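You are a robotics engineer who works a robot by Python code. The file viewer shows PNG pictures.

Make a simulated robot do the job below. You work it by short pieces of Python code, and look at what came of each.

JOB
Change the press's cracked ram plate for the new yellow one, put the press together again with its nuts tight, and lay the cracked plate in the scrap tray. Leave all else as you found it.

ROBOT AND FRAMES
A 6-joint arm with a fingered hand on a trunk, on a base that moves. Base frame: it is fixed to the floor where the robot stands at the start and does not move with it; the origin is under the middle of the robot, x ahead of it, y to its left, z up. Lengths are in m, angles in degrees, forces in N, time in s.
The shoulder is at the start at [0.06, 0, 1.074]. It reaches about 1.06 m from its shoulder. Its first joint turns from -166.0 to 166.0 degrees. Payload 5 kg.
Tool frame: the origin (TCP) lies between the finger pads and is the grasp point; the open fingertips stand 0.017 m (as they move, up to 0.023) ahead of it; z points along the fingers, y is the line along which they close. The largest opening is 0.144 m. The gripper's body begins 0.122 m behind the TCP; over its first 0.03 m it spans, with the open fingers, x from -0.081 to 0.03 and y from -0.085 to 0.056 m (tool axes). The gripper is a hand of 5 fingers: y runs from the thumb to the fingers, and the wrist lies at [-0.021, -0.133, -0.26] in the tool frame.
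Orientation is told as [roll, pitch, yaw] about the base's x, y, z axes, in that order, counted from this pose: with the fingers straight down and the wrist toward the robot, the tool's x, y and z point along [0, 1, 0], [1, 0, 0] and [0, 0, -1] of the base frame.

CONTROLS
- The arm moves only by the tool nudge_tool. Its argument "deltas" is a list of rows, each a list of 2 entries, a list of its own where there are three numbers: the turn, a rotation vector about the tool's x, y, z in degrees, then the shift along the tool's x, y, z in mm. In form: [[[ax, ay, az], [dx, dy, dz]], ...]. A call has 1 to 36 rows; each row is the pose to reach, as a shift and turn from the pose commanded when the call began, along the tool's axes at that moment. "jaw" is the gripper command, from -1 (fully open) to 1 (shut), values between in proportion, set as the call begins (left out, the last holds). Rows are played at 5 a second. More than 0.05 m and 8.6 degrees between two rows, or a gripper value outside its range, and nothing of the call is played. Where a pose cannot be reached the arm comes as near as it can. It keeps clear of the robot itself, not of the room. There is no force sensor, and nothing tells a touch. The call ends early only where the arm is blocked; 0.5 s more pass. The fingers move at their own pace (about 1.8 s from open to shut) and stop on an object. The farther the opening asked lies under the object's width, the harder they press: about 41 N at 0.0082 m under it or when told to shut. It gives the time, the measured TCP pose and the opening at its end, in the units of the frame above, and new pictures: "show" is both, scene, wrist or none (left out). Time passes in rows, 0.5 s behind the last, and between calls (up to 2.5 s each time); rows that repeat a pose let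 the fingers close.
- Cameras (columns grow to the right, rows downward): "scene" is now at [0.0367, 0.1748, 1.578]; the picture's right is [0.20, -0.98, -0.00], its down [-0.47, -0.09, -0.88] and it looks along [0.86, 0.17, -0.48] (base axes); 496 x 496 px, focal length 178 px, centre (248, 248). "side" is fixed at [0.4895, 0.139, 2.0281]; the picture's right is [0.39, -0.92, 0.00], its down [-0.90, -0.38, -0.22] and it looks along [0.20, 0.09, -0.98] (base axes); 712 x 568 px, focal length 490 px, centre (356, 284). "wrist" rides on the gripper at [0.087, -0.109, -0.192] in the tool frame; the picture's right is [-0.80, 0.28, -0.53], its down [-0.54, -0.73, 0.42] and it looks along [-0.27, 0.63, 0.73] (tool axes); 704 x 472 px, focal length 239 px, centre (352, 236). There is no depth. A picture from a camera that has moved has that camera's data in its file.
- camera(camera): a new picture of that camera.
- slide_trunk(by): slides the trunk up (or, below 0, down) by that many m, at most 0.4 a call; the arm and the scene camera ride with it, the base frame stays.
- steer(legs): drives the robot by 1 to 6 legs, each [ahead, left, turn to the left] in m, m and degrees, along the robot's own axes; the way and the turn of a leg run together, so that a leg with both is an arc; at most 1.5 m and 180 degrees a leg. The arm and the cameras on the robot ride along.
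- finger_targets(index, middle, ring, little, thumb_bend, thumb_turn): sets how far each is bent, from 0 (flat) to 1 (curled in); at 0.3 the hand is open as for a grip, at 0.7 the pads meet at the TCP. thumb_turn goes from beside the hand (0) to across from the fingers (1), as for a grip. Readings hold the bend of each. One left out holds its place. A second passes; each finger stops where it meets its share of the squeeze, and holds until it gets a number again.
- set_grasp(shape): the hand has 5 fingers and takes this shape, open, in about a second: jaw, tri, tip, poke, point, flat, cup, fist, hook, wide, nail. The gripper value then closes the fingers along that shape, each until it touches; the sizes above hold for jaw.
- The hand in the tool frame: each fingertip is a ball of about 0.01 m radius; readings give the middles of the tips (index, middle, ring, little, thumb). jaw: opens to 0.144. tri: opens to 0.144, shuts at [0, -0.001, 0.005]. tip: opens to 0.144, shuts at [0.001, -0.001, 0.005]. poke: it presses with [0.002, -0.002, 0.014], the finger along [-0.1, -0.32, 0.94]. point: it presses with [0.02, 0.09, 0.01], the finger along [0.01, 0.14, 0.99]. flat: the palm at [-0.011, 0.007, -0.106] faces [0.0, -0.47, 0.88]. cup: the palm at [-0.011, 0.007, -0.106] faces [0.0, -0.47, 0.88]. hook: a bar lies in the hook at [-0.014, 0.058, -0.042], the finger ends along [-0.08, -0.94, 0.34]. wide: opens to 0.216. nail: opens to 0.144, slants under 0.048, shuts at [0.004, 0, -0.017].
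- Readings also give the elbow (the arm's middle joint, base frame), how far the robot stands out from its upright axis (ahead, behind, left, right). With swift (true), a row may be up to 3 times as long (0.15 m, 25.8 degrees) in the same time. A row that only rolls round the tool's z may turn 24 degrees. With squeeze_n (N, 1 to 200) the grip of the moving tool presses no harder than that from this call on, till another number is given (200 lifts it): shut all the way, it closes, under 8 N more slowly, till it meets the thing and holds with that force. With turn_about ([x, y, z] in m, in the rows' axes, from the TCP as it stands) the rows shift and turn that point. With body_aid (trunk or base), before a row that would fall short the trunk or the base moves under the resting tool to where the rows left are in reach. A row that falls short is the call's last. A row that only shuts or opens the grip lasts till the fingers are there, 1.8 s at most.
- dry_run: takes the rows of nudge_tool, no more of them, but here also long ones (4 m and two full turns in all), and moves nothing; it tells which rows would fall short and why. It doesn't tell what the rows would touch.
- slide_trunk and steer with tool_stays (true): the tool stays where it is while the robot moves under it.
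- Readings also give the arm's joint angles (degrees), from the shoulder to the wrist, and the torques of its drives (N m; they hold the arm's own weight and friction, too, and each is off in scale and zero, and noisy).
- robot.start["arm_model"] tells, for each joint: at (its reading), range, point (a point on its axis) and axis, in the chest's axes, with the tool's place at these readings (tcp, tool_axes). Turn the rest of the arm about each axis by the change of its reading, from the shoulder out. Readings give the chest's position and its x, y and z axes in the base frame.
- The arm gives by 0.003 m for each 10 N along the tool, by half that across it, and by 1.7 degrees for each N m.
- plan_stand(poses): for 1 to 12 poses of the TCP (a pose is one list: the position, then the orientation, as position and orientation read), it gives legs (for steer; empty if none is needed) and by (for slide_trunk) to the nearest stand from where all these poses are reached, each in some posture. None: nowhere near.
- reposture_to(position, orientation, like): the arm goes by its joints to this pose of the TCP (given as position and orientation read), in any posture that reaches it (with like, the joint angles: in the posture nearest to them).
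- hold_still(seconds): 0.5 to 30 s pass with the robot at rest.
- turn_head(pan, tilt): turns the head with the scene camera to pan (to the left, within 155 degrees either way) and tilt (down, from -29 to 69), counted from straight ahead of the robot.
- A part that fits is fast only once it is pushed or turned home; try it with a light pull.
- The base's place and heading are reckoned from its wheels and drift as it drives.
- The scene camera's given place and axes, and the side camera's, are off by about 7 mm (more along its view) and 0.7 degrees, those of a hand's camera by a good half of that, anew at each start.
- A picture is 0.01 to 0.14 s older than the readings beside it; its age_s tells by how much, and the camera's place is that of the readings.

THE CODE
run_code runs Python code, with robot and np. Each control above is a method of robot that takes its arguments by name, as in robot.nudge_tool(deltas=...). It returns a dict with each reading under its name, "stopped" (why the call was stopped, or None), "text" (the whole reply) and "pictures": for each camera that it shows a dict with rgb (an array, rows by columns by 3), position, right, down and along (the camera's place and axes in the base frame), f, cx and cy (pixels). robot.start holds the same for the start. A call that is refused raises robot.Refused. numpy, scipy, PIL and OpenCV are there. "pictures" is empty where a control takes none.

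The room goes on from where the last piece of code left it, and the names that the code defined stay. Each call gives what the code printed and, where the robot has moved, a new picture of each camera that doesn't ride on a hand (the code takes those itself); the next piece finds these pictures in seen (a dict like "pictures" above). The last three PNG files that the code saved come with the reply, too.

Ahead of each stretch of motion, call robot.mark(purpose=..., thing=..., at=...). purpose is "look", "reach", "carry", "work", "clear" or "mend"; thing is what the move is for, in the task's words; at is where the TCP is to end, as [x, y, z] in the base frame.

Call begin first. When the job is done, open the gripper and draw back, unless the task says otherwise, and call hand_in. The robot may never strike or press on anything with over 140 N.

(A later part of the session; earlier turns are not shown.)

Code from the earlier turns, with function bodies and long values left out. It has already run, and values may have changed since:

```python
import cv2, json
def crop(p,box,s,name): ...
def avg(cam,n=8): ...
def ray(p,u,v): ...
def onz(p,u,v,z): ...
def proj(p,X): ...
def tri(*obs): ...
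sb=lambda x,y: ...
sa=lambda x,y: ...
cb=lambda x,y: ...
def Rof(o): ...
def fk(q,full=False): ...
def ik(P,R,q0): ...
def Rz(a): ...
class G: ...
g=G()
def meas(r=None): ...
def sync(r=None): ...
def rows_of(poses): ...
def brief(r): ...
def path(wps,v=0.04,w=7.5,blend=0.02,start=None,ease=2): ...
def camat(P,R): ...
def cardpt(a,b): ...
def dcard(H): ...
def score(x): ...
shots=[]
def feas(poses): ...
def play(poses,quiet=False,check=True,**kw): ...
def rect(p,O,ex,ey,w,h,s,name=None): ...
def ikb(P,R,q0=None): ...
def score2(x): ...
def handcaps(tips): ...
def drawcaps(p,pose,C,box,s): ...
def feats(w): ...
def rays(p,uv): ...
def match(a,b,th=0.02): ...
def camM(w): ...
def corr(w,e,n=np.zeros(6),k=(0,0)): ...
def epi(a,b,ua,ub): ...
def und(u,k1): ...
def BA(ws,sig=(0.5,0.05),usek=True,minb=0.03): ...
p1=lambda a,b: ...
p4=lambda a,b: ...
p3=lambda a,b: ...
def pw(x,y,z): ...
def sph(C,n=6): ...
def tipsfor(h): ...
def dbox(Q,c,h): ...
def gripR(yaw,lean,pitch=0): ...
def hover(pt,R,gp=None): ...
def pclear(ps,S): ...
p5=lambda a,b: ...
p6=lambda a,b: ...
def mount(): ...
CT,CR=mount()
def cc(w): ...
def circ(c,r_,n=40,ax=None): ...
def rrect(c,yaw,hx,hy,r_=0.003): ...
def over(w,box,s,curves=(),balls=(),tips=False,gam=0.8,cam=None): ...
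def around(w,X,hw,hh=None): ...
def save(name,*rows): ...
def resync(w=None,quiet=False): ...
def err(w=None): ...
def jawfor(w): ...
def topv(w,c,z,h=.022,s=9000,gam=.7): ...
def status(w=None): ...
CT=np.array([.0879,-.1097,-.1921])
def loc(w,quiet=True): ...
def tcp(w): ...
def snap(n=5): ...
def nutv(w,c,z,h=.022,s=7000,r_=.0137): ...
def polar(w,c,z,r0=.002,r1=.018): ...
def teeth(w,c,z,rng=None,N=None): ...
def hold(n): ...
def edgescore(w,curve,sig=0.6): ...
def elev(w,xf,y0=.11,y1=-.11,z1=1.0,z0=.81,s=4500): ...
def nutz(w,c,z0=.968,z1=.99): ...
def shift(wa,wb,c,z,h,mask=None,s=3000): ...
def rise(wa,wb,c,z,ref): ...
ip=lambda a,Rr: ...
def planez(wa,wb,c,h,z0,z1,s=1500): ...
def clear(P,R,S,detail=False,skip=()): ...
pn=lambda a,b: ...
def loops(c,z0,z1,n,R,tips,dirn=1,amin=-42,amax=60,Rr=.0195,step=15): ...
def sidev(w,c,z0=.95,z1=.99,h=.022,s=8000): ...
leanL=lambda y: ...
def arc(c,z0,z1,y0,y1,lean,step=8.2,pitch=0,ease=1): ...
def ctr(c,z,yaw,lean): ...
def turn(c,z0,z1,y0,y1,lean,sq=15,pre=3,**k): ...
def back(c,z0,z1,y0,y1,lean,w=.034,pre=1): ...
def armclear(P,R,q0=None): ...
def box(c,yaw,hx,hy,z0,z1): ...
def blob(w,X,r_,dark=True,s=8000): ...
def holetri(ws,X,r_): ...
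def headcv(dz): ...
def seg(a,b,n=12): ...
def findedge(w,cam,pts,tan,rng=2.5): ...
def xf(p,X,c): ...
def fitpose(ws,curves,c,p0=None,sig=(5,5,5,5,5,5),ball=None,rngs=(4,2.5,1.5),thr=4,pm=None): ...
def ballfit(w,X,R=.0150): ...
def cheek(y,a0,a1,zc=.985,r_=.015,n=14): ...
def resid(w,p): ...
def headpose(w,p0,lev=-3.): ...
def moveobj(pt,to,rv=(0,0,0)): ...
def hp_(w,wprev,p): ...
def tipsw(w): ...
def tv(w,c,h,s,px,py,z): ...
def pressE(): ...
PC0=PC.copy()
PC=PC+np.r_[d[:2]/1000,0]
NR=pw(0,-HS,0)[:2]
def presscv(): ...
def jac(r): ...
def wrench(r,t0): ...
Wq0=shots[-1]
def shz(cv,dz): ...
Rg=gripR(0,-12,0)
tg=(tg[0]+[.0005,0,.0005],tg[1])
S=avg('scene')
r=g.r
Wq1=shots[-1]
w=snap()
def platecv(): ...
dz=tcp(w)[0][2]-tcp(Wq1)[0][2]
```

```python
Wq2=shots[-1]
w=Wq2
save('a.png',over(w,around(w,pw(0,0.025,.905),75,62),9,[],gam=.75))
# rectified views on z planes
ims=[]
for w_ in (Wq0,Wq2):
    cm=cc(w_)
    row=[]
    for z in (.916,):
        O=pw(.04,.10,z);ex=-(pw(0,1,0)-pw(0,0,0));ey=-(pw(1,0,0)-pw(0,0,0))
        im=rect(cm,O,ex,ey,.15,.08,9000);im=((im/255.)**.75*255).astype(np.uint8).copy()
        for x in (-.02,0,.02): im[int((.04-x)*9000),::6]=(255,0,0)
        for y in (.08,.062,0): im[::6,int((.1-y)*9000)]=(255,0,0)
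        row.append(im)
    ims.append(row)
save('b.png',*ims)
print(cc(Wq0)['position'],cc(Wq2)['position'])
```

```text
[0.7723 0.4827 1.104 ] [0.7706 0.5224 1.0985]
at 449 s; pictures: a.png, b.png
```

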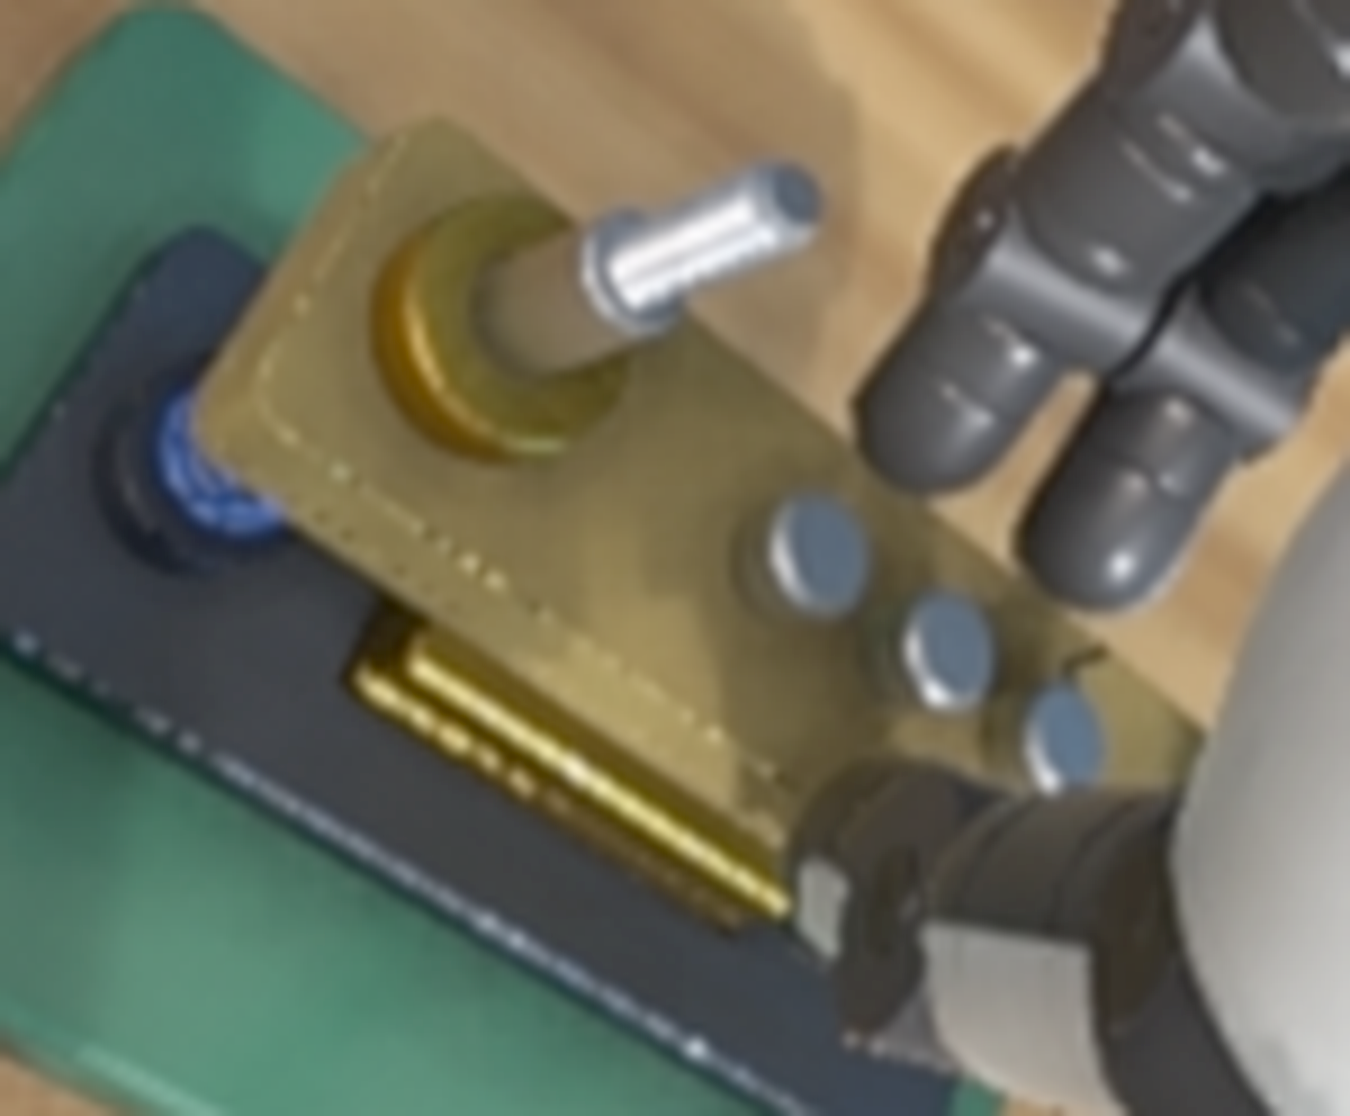

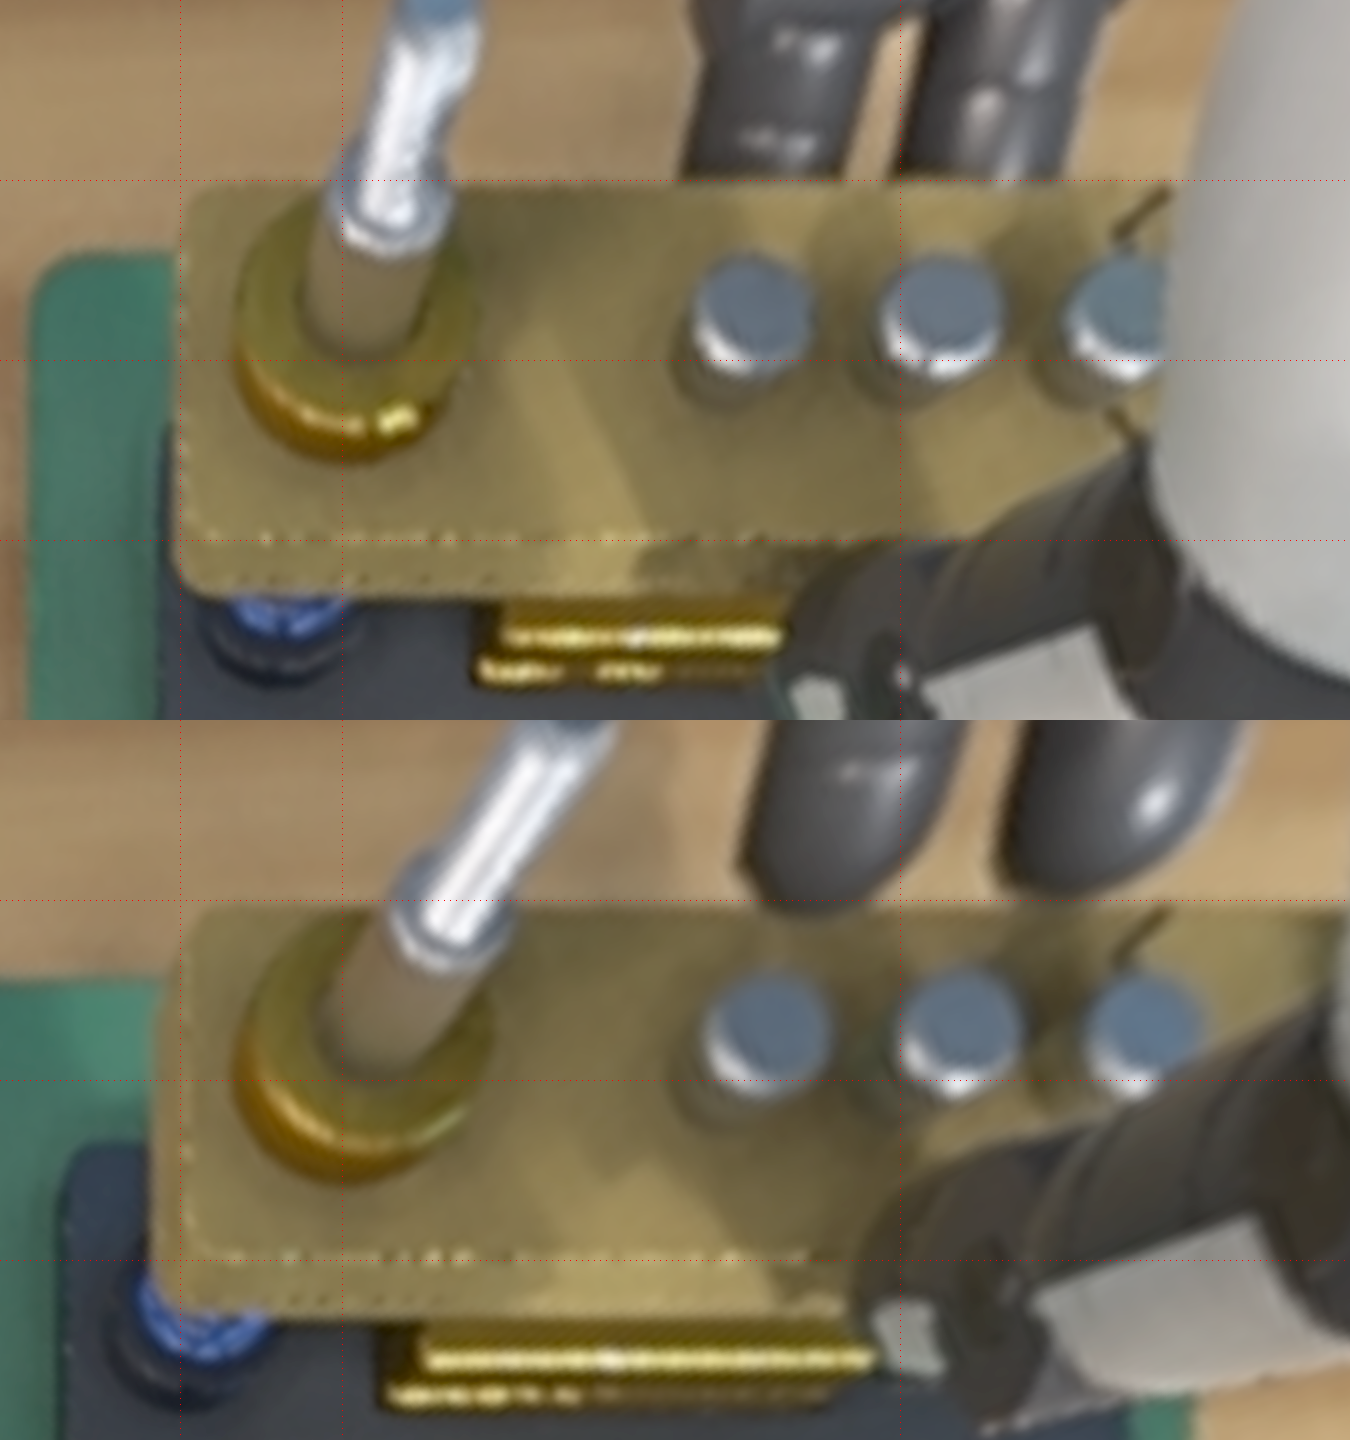

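```python
robot.mark(purpose='mend',thing='cracked ram plate',at=[0.8868,0.398,0.907])
Rg=gripR(0.2,-14,0)
tg=hover(pw(0,0,.9015),Rg)
tg=(tg[0]+[.0003,0,0],tg[1])
print(armclear(*tg))
ps=[(g.P,g.R)]*2+path([tg],v=.008,w=4,ease=2)
play(ps,jaw=jawfor(.05),squeeze_n=200)
w=snap();status(w);print(w['r']['bend'],w['r']['width'])
save('a.png',[over(w,around(w,pw(0,0.0,.91),110,80),5,presscv(),tips=True)])
S=avg('scene');crop(S,(255,260,335,330),12,'s.png')
```

```text
(0.032, array([-14.9655,  22.1531,   0.    , 105.8644, -55.7273,  27.8846,  39.7921]), np.float64(0.0))
t 451.6 pos [0.8857 0.3999 0.9064] ori [-13.9, 0.3, 3.3] w 0.0501 err mm [-1.4  0.7 -0.1] deg [ 0.1  0.3 -0.1] stop None
err [-0.42  0.34 -1.07] [ 0.26  0.28 -0.15] tips [0.0122, 0.0347, 0.006] [0.0003, -0.0362, 0.0041] mid [0.8861 0.3982 0.9005] dz -2.0 gap 71.2 ang -0.9 tq [0.62, -34.45, -0.73, -22.28, -0.7, -1.24, 0.01]
[0.56, 0.56, 0.95, 0.96, 0.56, 1.0] 0.0501
at 452 s; pictures: scene, side, a.png, s.png
```

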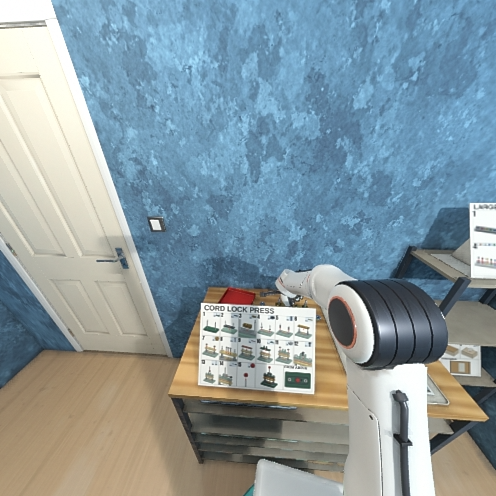

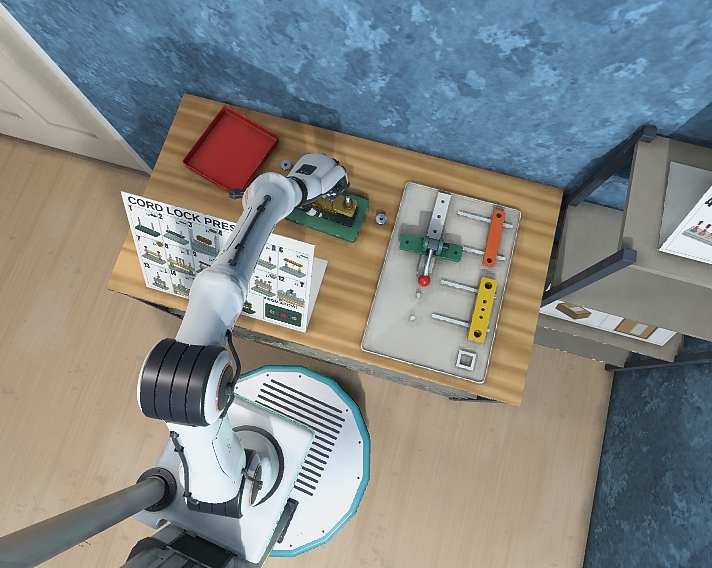

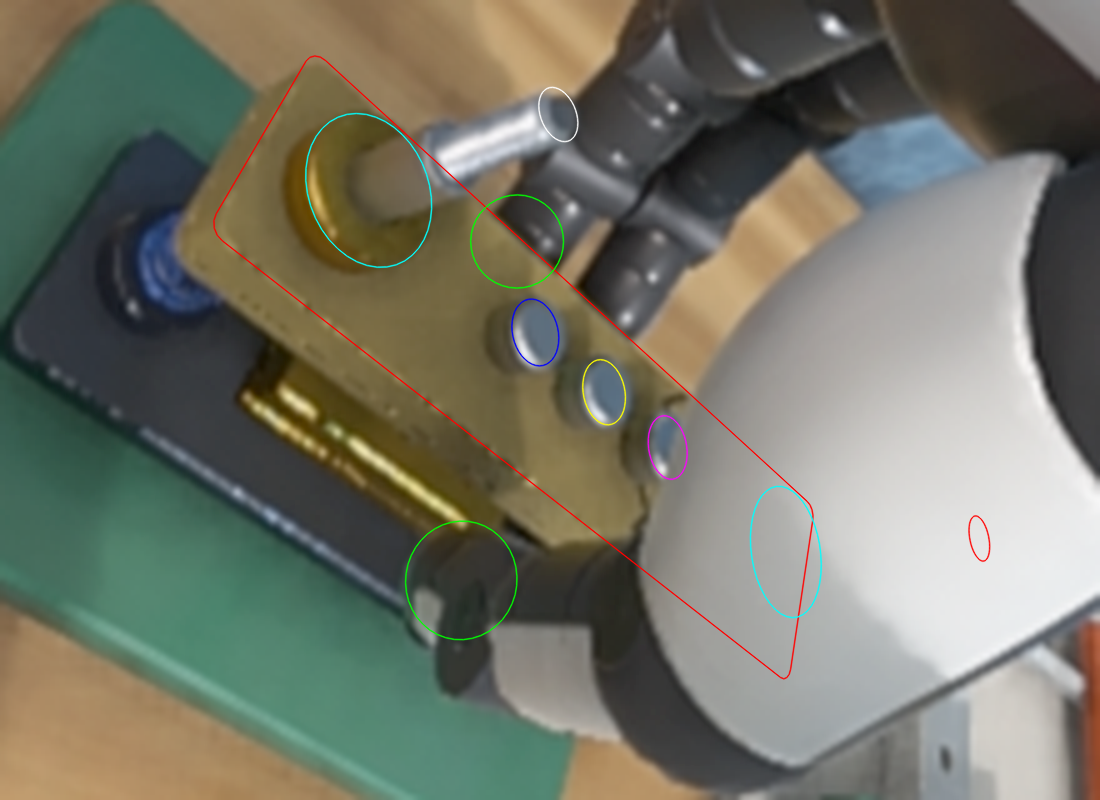

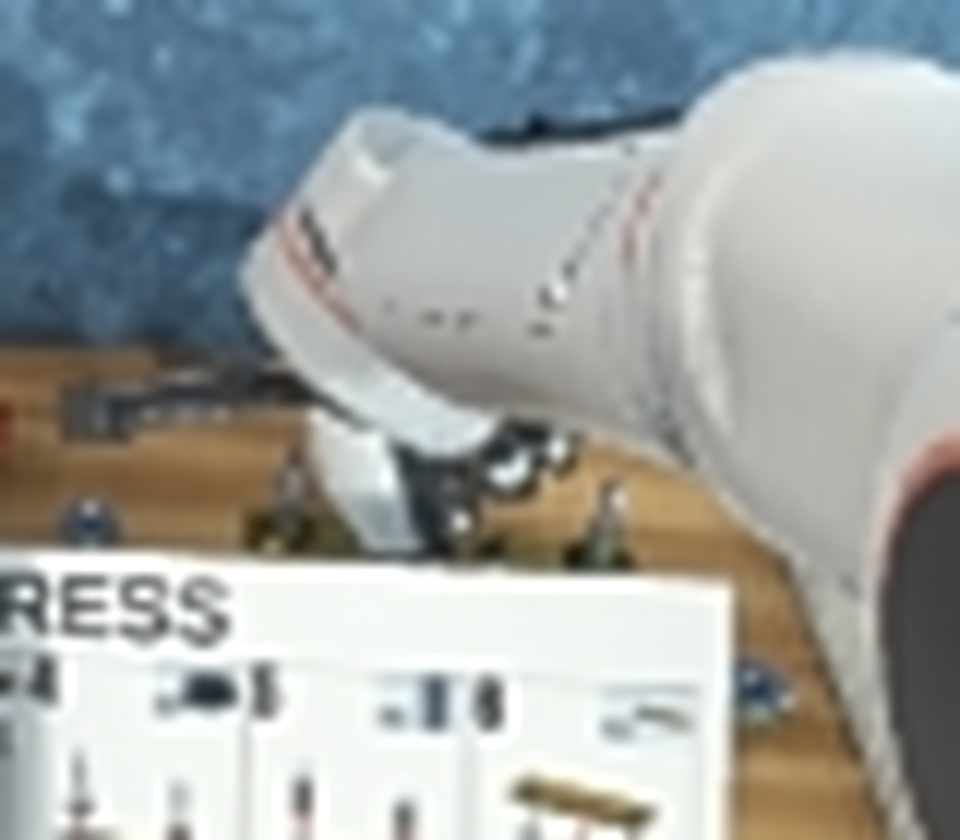

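```python
robot.mark(purpose='reach',thing='cracked ram plate',at=[0.8868,0.398,0.907])
play([(g.P+[0.0003,0,.0006],g.R)]*6,jaw=jawfor(.018),squeeze_n=200)
r=g.r;print(r['bend'],r['width'],r['joint torques'],r['fingertips'])
w=snap();status(w);print(w['r']['bend'],w['r']['width'])
save('a.png',[over(w,around(w,pw(0,0.0,.91),110,80),5,presscv(),tips=True)])
```

```text
clock: 453.1
position: [0.8941, 0.4024, 0.9306]
orientation: [-13.6, -1.3, 3.5]
width: 0.0102
shape: tri
bend: [0.72, 0.73, 1.0, 1.0, 0.77, 1.0]
fingertips: [[0.0114, 0.0037, -0.0006], [-0.0151, 0.0, -0.0034], [-0.0344, -0.0095, -0.0902], [-0.0528, -0.0089, -0.0964], [0.0014, 0.0183, -0.0113]]
joint angles: [-15.0, 20.4, 0.0, 104.9, -53.9, 28.9, 37.4]
joint torques: [-2.16, -28.02, -0.48, -19.82, 0.22, -1.16, -0.22]
elbow: [0.4049, 0.3422, 1.3919]
joints allow a turn about the tool's z of: [130.0, 0.0]
trunk travel left (down, up): [-0.484, 0.106]
robot x, y, heading: [0.1886, 0.3038, -0.4]
stands out: [0.768, 0.319, 0.319, 0.319]
chest position: [0.1917, 0.3025, 1.0732]
chest axes: [[1.0, -0.0054, -0.0011], [0.0054, 1.0, -0.0005], [0.0011, 0.0005, 1.0]]
head pan, tilt: [11.3, 28.6]
stopped in row 2: the arm was blocked; the commanded pose is now the measured one
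t 453.1 pos [0.8941 0.4024 0.9306] ori [-13.6, -1.3, 3.5] w 0.0102 err mm [ 6.7  3.2 23.5] deg [ 0.5 -1.3  0.1] stop stopped in row 2: the arm was blocked; the commanded pose is now the measured one
Traceback (most recent call last):
  File "code107", line 3, in <module>
    play([(g.P+[0.0003,0,.0006],g.R)]*6,jaw=jawfor(.018),squeeze_n=200)
    ~~~~^^^^^^^^^^^^^^^^^^^^^^^^^^^^^^^^^^^^^^^^^^^^^^^^^^^^^^^^^^^^^^^
  File "code10", line 11, in play
    r=_play0(poses,quiet=quiet,**kw)
  File "code5", line 24, in play
    print(r['text']); brief(r); sync(); raise RuntimeError('stopped')
                                        ^^^^^^^^^^^^^^^^^^^^^^^^^^^^^
RuntimeError: stopped
at 453 s; pictures: scene, side
```

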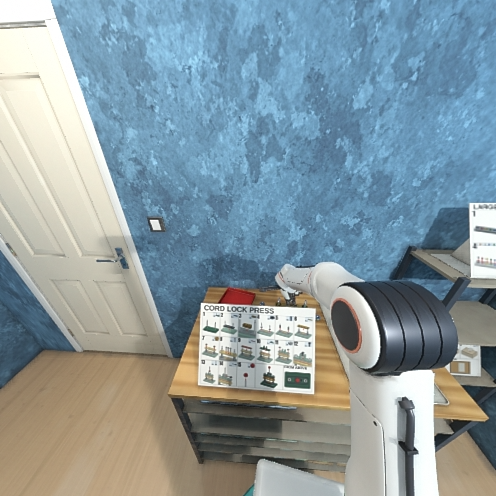

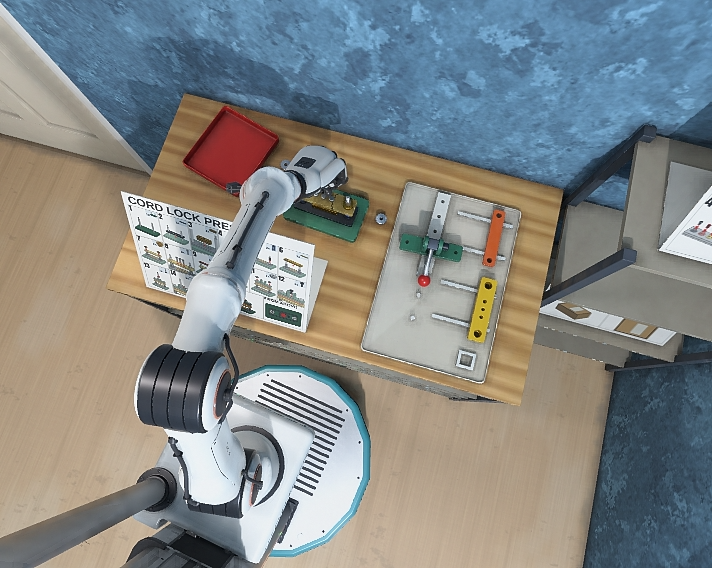

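```python
w=snap();status(w);print(w['r']['text'])
save('a.png',[over(w,around(w,pw(0,0.0,.91),110,80),6,presscv(),tips=True)])
S=avg('scene');crop(S,(255,260,335,330),12,'s.png')
print(robot.start['text'][:3000])
```

```text
err [-1.21  2.35 -1.28] [ 0.06  0.18 -0.13] tips [0.0114, 0.0037, -0.0006] [0.0014, 0.0183, -0.0113] mid [0.9027 0.4067 0.936 ] dz -8.6 gap 19.2 ang -161.7 tq [-2.16, -28.02, -0.48, -19.82, 0.22, -1.16, -0.22]
clock: 453.1
position: [0.8941, 0.4024, 0.9306]
orientation: [-13.6, -1.3, 3.5]
width: 0.0102
shape: tri
bend: [0.72, 0.73, 1.0, 1.0, 0.77, 1.0]
fingertips: [[0.0114, 0.0037, -0.0006], [-0.0151, 0.0, -0.0034], [-0.0344, -0.0095, -0.0902], [-0.0528, -0.0089, -0.0964], [0.0014, 0.0183, -0.0113]]
joint angles: [-15.0, 20.4, 0.0, 104.9, -53.9, 28.9, 37.4]
joint torques: [-2.16, -28.02, -0.48, -19.82, 0.22, -1.16, -0.22]
elbow: [0.4049, 0.3422, 1.3919]
joints allow a turn about the tool's z of: [130.0, 0.0]
trunk travel left (down, up): [-0.484, 0.106]
robot x, y, heading: [0.1886, 0.3038, -0.4]
stands out: [0.768, 0.319, 0.319, 0.319]
chest position: [0.1917, 0.3025, 1.0732]
chest axes: [[1.0, -0.0054, -0.0011], [0.0054, 1.0, -0.0005], [0.0011, 0.0005, 1.0]]
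head pan, tilt: [11.3, 28.6]
stopped in row 2: the arm was blocked; the commanded pose is now the measured one
clock: 0.0
position: [0.4445, -0.2631, 1.0541]
orientation: [0.0, 0.0, 0.0]
width: 0.1437
shape: jaw
bend: [0.3, 0.3, 0.3, 0.3, 0.3, 0.97]
fingertips: [[0.0084, 0.0812, 0.0048], [-0.0164, 0.0817, 0.0055], [-0.0386, 0.0836, -0.0002], [-0.061, 0.0799, -0.0259], [-0.0001, -0.0841, 0.0036]]
joint angles: [48.5, -9.0, 0.0, 120.7, 22.1, 56.3, -83.8]
joint torques: [0.01, -18.83, -0.42, -24.86, 1.7, -0.35, -0.06]
elbow: [0.0472, 0.0118, 1.4282]
trunk travel left (down, up): [-0.483, 0.107]
robot x, y, heading: [-0.0001, -0.0005, 0.0]
stands out: [0.553, 0.319, 0.319, 0.351]
chest position: [-0.0006, -0.0009, 1.0734]
chest axes: [[1.0, 0.0, -0.0003], [0.0, 1.0, 0.0002], [0.0003, -0.0002, 1.0]]
head pan, tilt: [11.3, 28.6]
at 455 s; pictures: a.png, s.png
```

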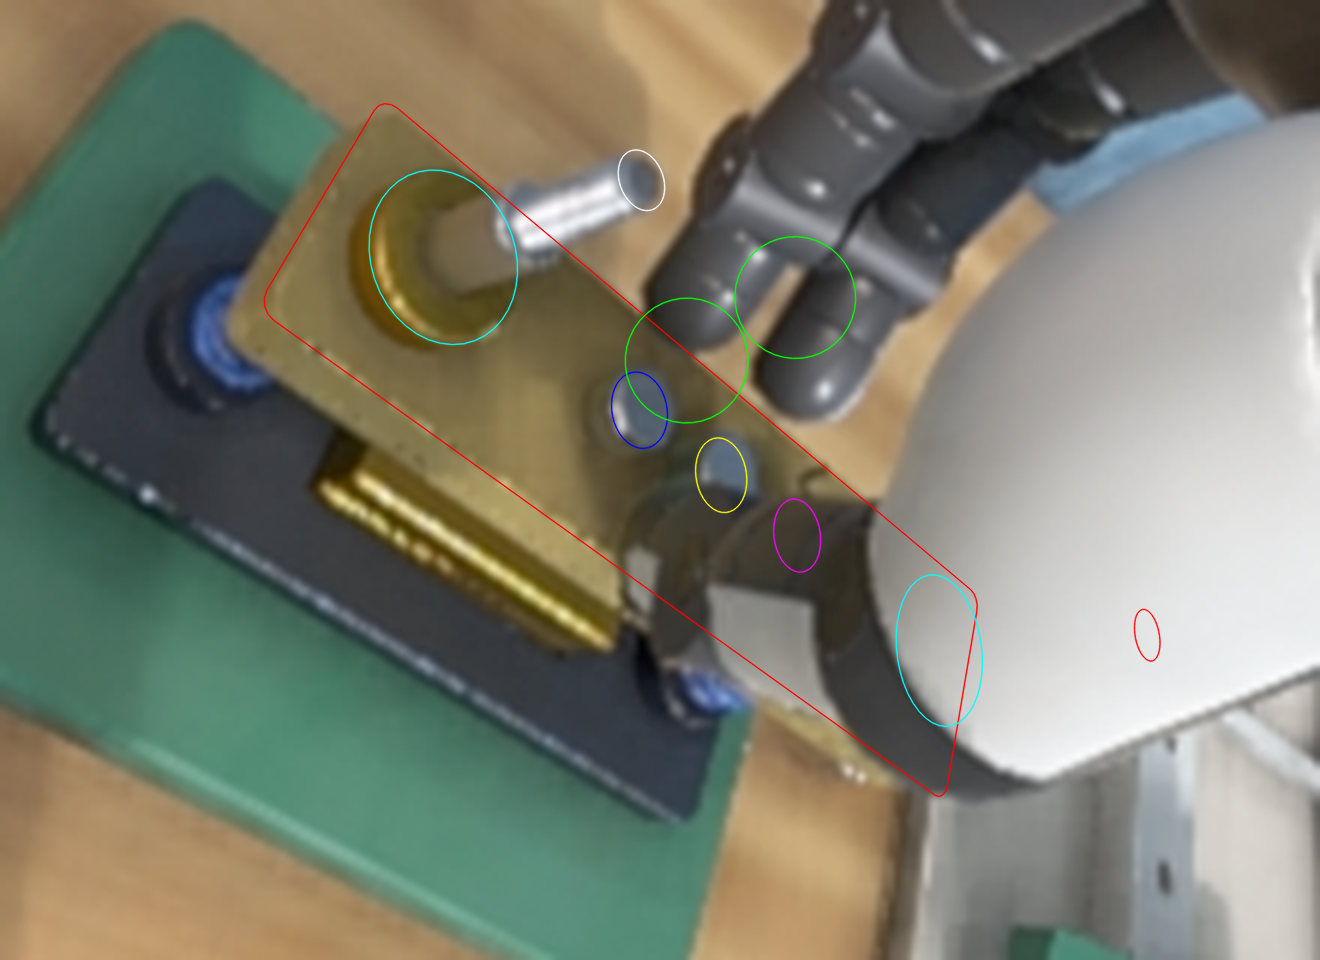

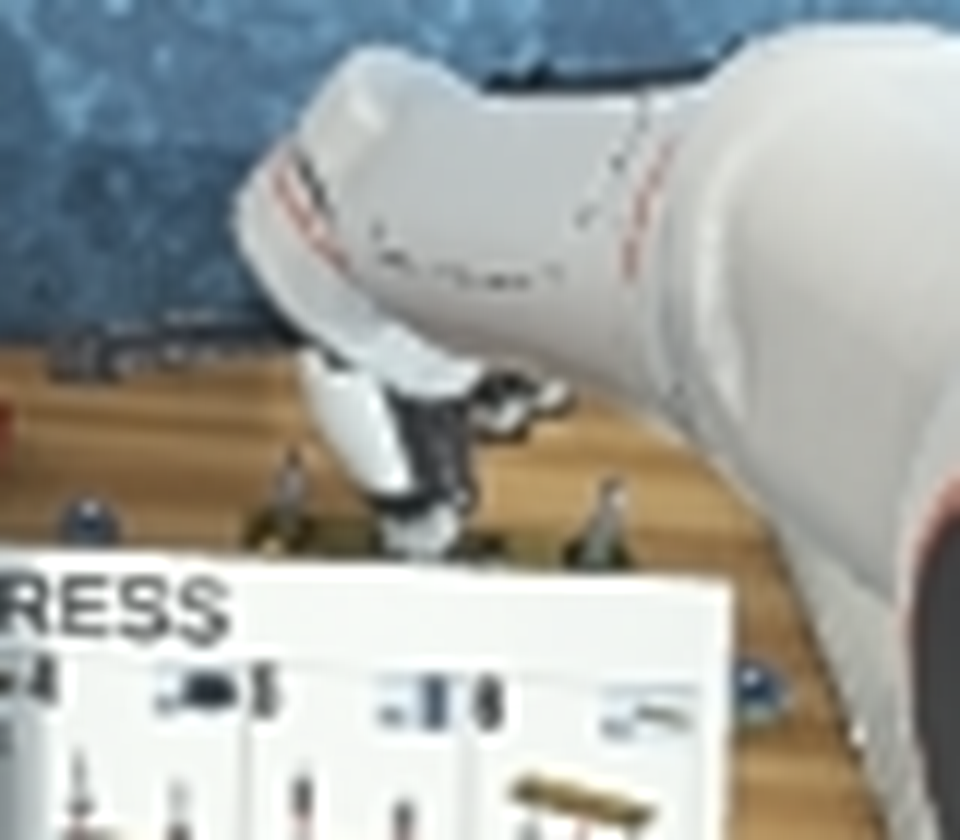

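```python
Wq3=shots[-1]
def tproj(X):
    d=(np.atleast_2d(X)-CT)@CR
    return np.c_[352+239*d[:,0]/d[:,2],236+239*d[:,1]/d[:,2]]
print(CT,CR)
def fing(w,x,y0=-.07,y1=.07,z0=-.07,z1=.025,s=5000):
    ys=np.arange(y0,y1,1/s);zs=np.arange(z0,z1,1/s)
    Y,Z=np.meshgrid(ys,zs);P,R=tcp(w)
    X=P+np.c_[np.full(Y.size,x),Y.ravel(),Z.ravel()]@R.T
    uv=proj(cc(w),X).astype(np.float32).reshape(*Y.shape,2)
    im=cv2.remap(w['rgb'],uv[...,0],uv[...,1],cv2.INTER_CUBIC);im=((im/255.)**.6*255).astype(np.uint8)
    for y in np.arange(-.06,.061,.02): im[::6,int((y-y0)*s)]=(255,0,0)
    for z in np.arange(-.06,.021,.02): im[int((z-z0)*s),::6]=(255,0,0)
    t=np.array(w['r']['fingertips'])
    for i in (0,4): cv2.circle(im,(int((t[i,1]-y0)*s),int((t[i,2]-z0)*s)),3,(0,255,0),-1)
    return im
for i,w_ in enumerate(shots): 
    if i>len(shots)-28: print(i,w_['r']['clock'],w_['r']['shape'],w_['r']['width'],w_['r']['position'])
save('a.png',[fing(Wq2,.012),fing(Wq2,0)],[fing(Wq0,.012),fing(Wq0,0)])
```

```text
[ 0.0879 -0.1097 -0.1921] [[-0.7957 -0.5436 -0.2671]
 [ 0.2844 -0.7247  0.6277]
 [-0.5348  0.4235  0.7312]]
81 386.1 tri 0.048 [0.8881, 0.4034, 1.0044]
82 387.7 tri 0.0479 [0.8923, 0.3972, 0.9327]
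83 389.2 tri 0.0238 [0.8908, 0.3968, 0.9343]
84 390.2 tri 0.0231 [0.8906, 0.3969, 0.9429]
85 392.6 tri 0.0228 [0.9236, 0.2691, 1.0071]
86 395.5 tri 0.0227 [0.9845, -0.0423, 0.8582]
87 397.6 tri 0.0223 [0.9839, -0.0284, 0.8411]
88 403.8 tri 0.0571 [0.8911, 0.3998, 0.9706]
89 405.3 tri 0.0571 [0.8911, 0.3978, 0.9104]
90 406.7 tri 0.0329 [0.8915, 0.3985, 0.9133]
91 407.6 tri 0.0059 [0.9008, 0.4001, 0.9274]
92 416.6 tri 0.0151 [0.8864, 0.3971, 0.954]
93 422.6 tri 0.0065 [0.8863, 0.3972, 0.9538]
94 425.0 tri 0.056 [0.8904, 0.3962, 0.9082]
95 426.9 tri 0.0278 [0.8894, 0.4005, 0.9257]
96 433.7 tri 0.0227 [0.8921, 0.3976, 0.976]
97 436.1 tri 0.0549 [0.8921, 0.3976, 0.9759]
98 437.6 tri 0.0549 [0.8855, 0.3982, 0.9112]
99 439.5 tri 0.0388 [0.8871, 0.3981, 0.9197]
100 440.2 tri 0.0358 [0.8866, 0.3967, 0.9145]
101 442.1 tri 0.0342 [0.8866, 0.3971, 0.9114]
102 443.0 tri 0.0342 [0.8852, 0.3976, 0.915]
103 444.5 tri 0.0342 [0.8865, 0.3984, 0.9131]
104 445.4 tri 0.0312 [0.8863, 0.3987, 0.9126]
105 446.8 tri 0.0272 [0.8868, 0.3992, 0.9298]
106 451.6 tri 0.0501 [0.8857, 0.3999, 0.9064]
107 453.1 tri 0.0102 [0.8941, 0.4024, 0.9306]
at 455 s; pictures: a.png
```

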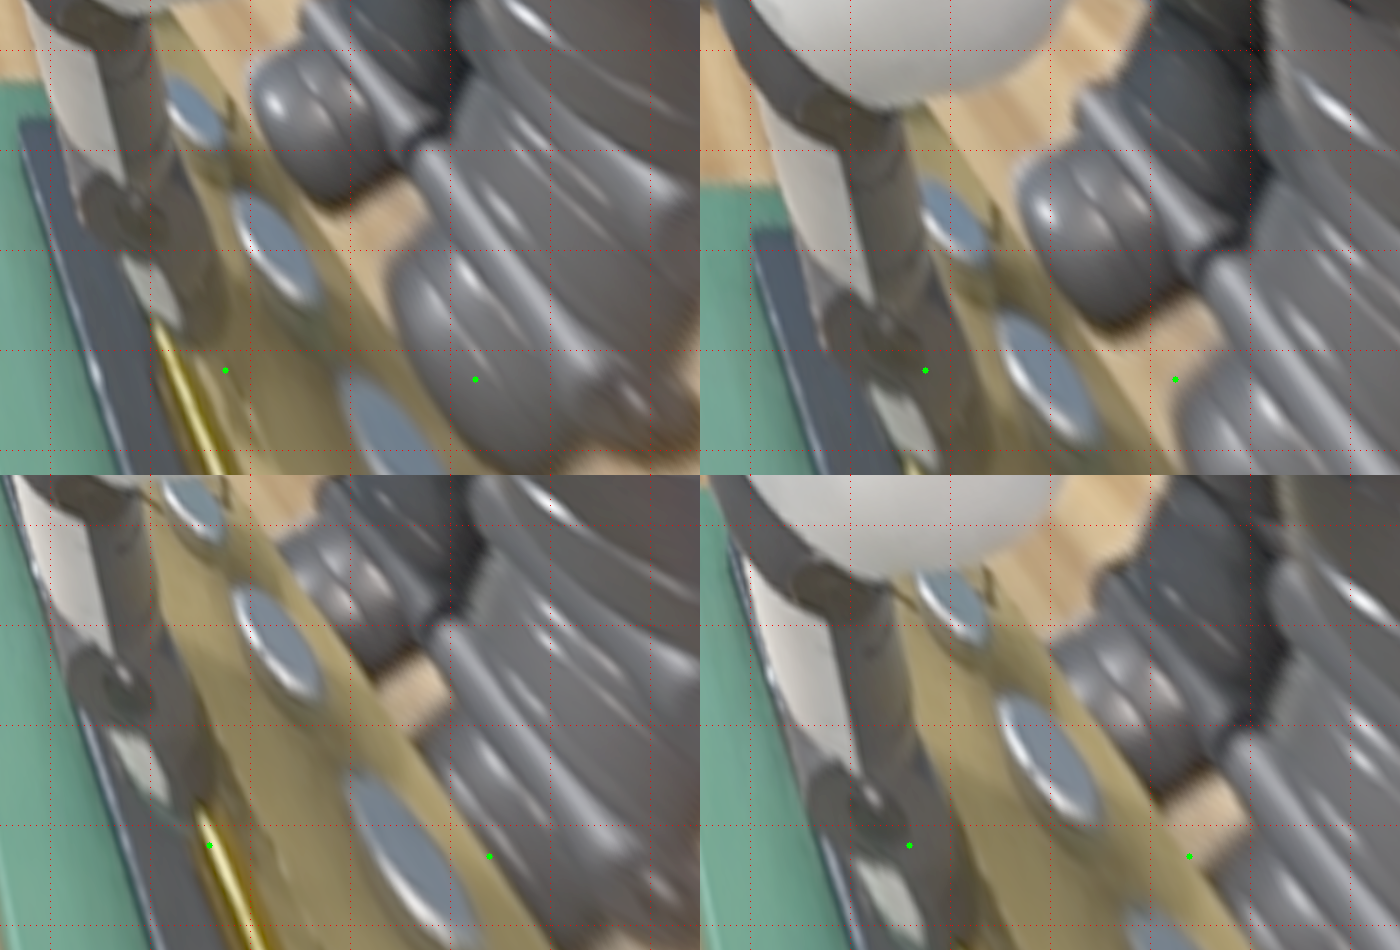

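```python
rows=[]
for ids in ((98,99),(100,101)):
    rows.append([over(shots[i],around(shots[i],pw(0,0.02,.91),70,58),5,presscv(),tips=False) for i in ids])
save('a.png',*rows)
rows=[]
for ids in ((89,90),(94,95)):
    rows.append([over(shots[i],around(shots[i],pw(0,0.02,.91),70,58),5,[c+np.r_[np.array(PC0[:2])-np.array(PC[:2]),0] for c in presscv()],tips=False) for i in ids])
save('b.png',*rows)
```

```text
at 455 s; pictures: a.png, b.png
```

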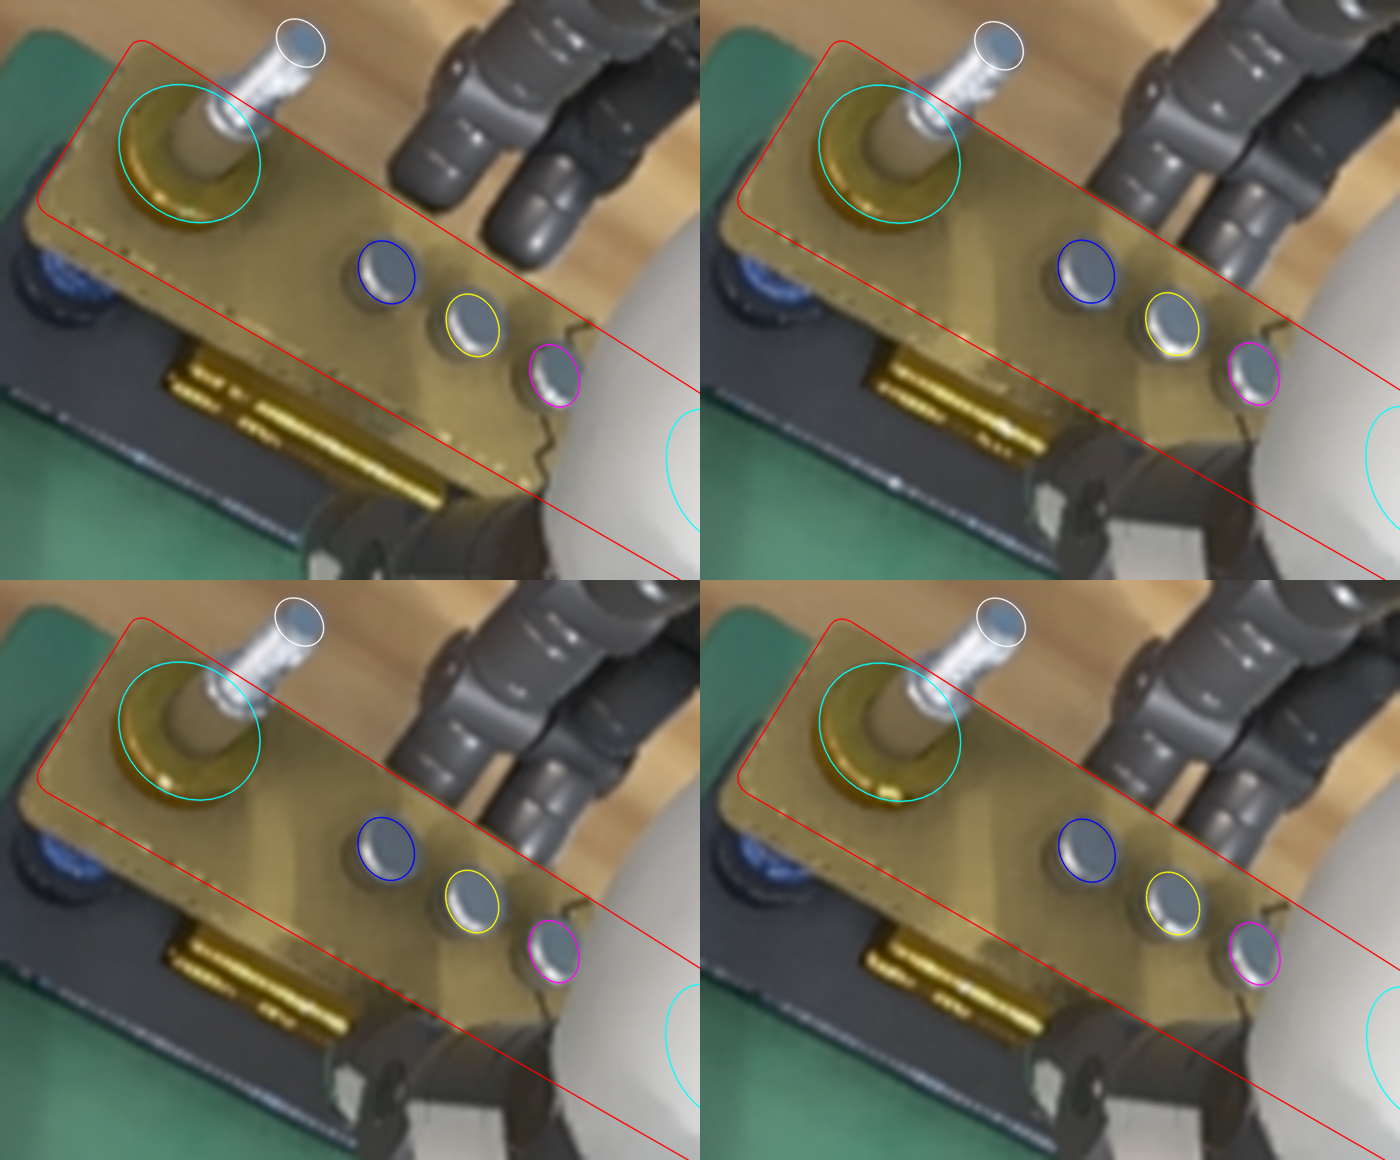

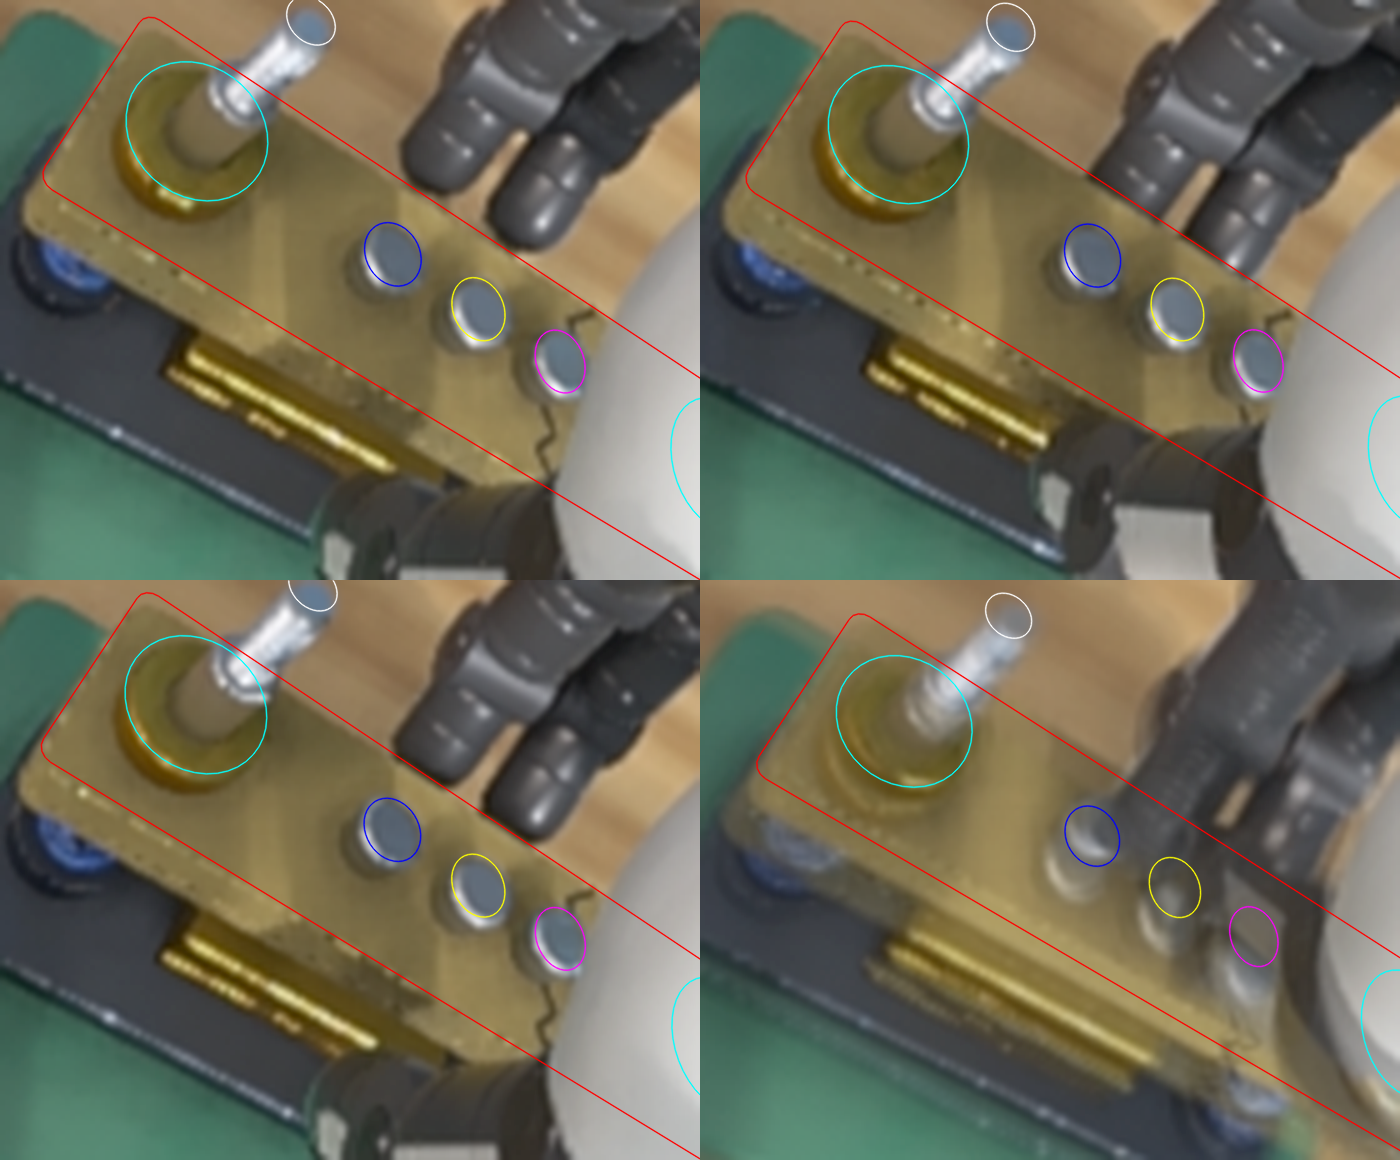

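```python
for i in range(88,108):
    w_=shots[i];P,R=tcp(w_)
    print(i,w_['r']['clock'],'read',w_['r']['position'],'pic',P.round(4),'n',np.round(w_['n'],2),'age',w_.get('age_s'),'cam',np.round(w_['position'],4),w_['r']['bend'][2],w_['r']['width'])
print([ (k,type(v)) for k,v in shots[-1].items()])
r=robot.camera(camera='wrist');print(r['text'])
```

```text
88 403.8 read [0.8911, 0.3998, 0.9706] pic [0.8912 0.4007 0.9705] n [ 0.44 -0.32 -0.48  0.09 -0.06  0.02] age 0.025 cam [0.7756 0.4813 1.1617] 0.95 0.0571
89 405.3 read [0.8911, 0.3978, 0.9104] pic [0.8914 0.3979 0.9099] n [ 0.13 -0.56 -0.41  0.01  0.04  0.05] age 0.047 cam [0.7756 0.478  1.1012] 0.95 0.0571
90 406.7 read [0.8915, 0.3985, 0.9133] pic [0.892  0.399  0.9132] n [ 0.69 -0.4  -0.54  0.12  0.05 -0.01] age 0.052 cam [0.7757 0.4798 1.1038] 0.95 0.0329
91 407.6 read [0.9008, 0.4001, 0.9274] pic [0.9022 0.397  0.9318] n [-1.4  -0.63  0.7   0.09 -0.07  0.03] age 0.032 cam [0.7816 0.4763 1.1218] 1.0 0.0059
92 416.6 read [0.8864, 0.3971, 0.954] pic [0.8874 0.3981 0.9534] n [ 0.02 -0.13 -0.65  0.03 -0.02 -0.02] age 0.035 cam [0.774  0.4764 1.1467] 0.95 0.0151
93 422.6 read [0.8863, 0.3972, 0.9538] pic [0.8875 0.3981 0.9532] n [-0.06 -0.06 -0.44  0.06 -0.01 -0.01] age 0.049 cam [0.7739 0.4764 1.1467] 0.95 0.0065
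94 425.0 read [0.8904, 0.3962, 0.9082] pic [0.891  0.3972 0.9078] n [-0.71 -0.97  0.74  0.09 -0.04  0.01] age 0.048 cam [0.7699 0.4753 1.0979] 0.95 0.056
95 426.9 read [0.8894, 0.4005, 0.9257] pic [0.8934 0.3979 0.9278] n [-1.6   2.17  0.72 -0.22 -0.27  0.24] age 0.032 cam [0.7701 0.4776 1.1167] 1.0 0.0278
96 433.7 read [0.8921, 0.3976, 0.976] pic [0.8924 0.3988 0.9756] n [ 0.45 -0.37 -0.35  0.05  0.07  0.04] age 0.041 cam [0.7691 0.4788 1.1623] 0.95 0.0227
97 436.1 read [0.8921, 0.3976, 0.9759] pic [0.8924 0.3989 0.9755] n [ 0.34 -0.35 -0.34  0.05  0.08  0.04] age 0.053 cam [0.7691 0.4788 1.1623] 0.95 0.0549
98 437.6 read [0.8855, 0.3982, 0.9112] pic [0.8863 0.398  0.9103] n [-0.3   0.05  1.03  0.01  0.06  0.1 ] age 0.041 cam [0.7718 0.4782 1.1042] 0.95 0.0549
99 439.5 read [0.8871, 0.3981, 0.9197] pic [0.8874 0.3984 0.9121] n [ 0.41 -0.75  0.71  0.05  0.05  0.03] age 0.049 cam [0.7725 0.4787 1.1052] 0.99 0.0388
100 440.2 read [0.8866, 0.3967, 0.9145] pic [0.8872 0.3981 0.9117] n [ 0.16 -0.48  1.   -0.    0.02  0.01] age 0.028 cam [0.7722 0.4785 1.1051] 0.98 0.0358
101 442.1 read [0.8866, 0.3971, 0.9114] pic [0.8867 0.3984 0.9105] n [ 1.56 -0.23  1.28  0.09 -0.03  0.01] age 0.03 cam [0.7713 0.4801 1.1035] 0.96 0.0342
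102 443.0 read [0.8852, 0.3976, 0.915] pic [0.8869 0.3984 0.9145] n [ 0.09 -1.21  0.82  0.08  0.03 -0.07] age 0.027 cam [0.7715 0.4782 1.1075] 0.96 0.0342
103 444.5 read [0.8865, 0.3984, 0.9131] pic [0.8882 0.3987 0.9125] n [-0.52 -0.83  0.26  0.05  0.03  0.09] age 0.048 cam [0.7715 0.5176 1.0827] 0.96 0.0342
104 445.4 read [0.8863, 0.3987, 0.9126] pic [0.8874 0.399  0.9112] n [-0.21 -1.49  1.54  0.07  0.07  0.04] age 0.051 cam [0.7699 0.518  1.0823] 1.0 0.0312
105 446.8 read [0.8868, 0.3992, 0.9298] pic [0.8875 0.3992 0.9289] n [0.16 0.06 0.53 0.03 0.02 0.05] age 0.042 cam [0.7707 0.5188 1.0991] 0.95 0.0272
106 451.6 read [0.8857, 0.3999, 0.9064] pic [0.8867 0.3995 0.9054] n [ 0.29  0.1  -0.91  0.01  0.01  0.12] age 0.043 cam [0.7711 0.524  1.0709] 0.95 0.0501
107 453.1 read [0.8941, 0.4024, 0.9306] pic [0.8929 0.4047 0.9293] n [ 0.46 -0.83  1.94  0.09  0.1   0.04] age 0.033 cam [0.7705 0.5288 1.094 ] 1.0 0.0102
[('position', <class 'numpy.ndarray'>), ('right', <class 'numpy.ndarray'>), ('down', <class 'numpy.ndarray'>), ('along', <class 'numpy.ndarray'>), ('f', <class 'float'>), ('cx', <class 'float'>), ('cy', <class 'float'>), ('age_s', <class 'float'>), ('rgb', <class 'numpy.ndarray'>), ('pose', <class 'tuple'>), ('r', <class 'dict'>), ('kp', <class 'numpy.ndarray'>), ('de', <class 'numpy.ndarray'>), ('n', <class 'numpy.ndarray'>)]
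taken
at 455 s; pictures: none, as the robot has not moved
```

```python
resync(Wq3)
robot.mark(purpose='reach',thing='right bush',at=[NR[0],NR[1],0.915])
Rb1=gripR(0,15,0)
wps=[(g.P+[-.003,0,.03],g.R),hover([NR[0],NR[1],.995],Rb1,np.array([.002,0,-.005]))]
ps=path(wps,v=.03,w=7,blend=.015)
print([armclear(*p)[0] for p in ps])
play(ps,jaw=jawfor(.05),squeeze_n=15)
r=robot.set_grasp(shape='nail');g.r=r;print(r['text'])
w=snap();status(w)
save('a.png',[over(w,around(w,pw(0,-.03,.95),130,100),5,presscv(),tips=True)])
```

```text
resync mm [-1.21  2.35 -1.28] deg [ 0.06  0.18 -0.13]
[0.059, 0.073, 0.086, 0.092, 0.097, 0.107, 0.118, 0.124]
t 457.1 pos [0.8897 0.3364 0.9868] ori [14.8, 0.0, 3.4] w 0.0495 err mm [-0.2  0.5 -2.9] deg [-0.2 -0.   0.2] stop None
clock: 458.0
position: [0.8898, 0.3363, 0.9869]
orientation: [14.8, 0.0, 3.4]
width: 0.1312
shape: nail
bend: [0.31, 0.92, 0.95, 0.96, 0.32, 0.97]
fingertips: [[0.0012, 0.0806, 0.004], [-0.0128, -0.0059, -0.0637], [-0.035, -0.0098, -0.0781], [-0.0519, -0.012, -0.0877], [-0.0004, -0.0824, 0.003]]
joint angles: [6.7, 16.2, 0.0, 103.4, 28.9, 34.9, -42.2]
joint torques: [0.78, -31.81, -0.83, -24.94, 1.17, -1.01, -0.05]
elbow: [0.3852, 0.2846, 1.4027]
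trunk travel left (down, up): [-0.484, 0.106]
robot x, y, heading: [0.1884, 0.3039, -0.4]
stands out: [0.791, 0.319, 0.319, 0.319]
chest position: [0.1916, 0.3023, 1.0736]
chest axes: [[1.0, -0.0052, -0.0011], [0.0052, 1.0, -0.0003], [0.0012, 0.0003, 1.0]]
head pan, tilt: [11.3, 28.6]
err [-0.68 -0.07 -2.49] [-0.18  0.02  0.07] tips [0.0012, 0.0806, 0.004] [-0.0004, -0.0824, 0.003] mid [0.8882 0.3371 0.9839] dz -0.6 gap 163.0 ang 0.7 tq [0.78, -31.81, -0.83, -24.94, 1.17, -1.01, -0.05]
at 460 s; pictures: scene, side, a.png
```

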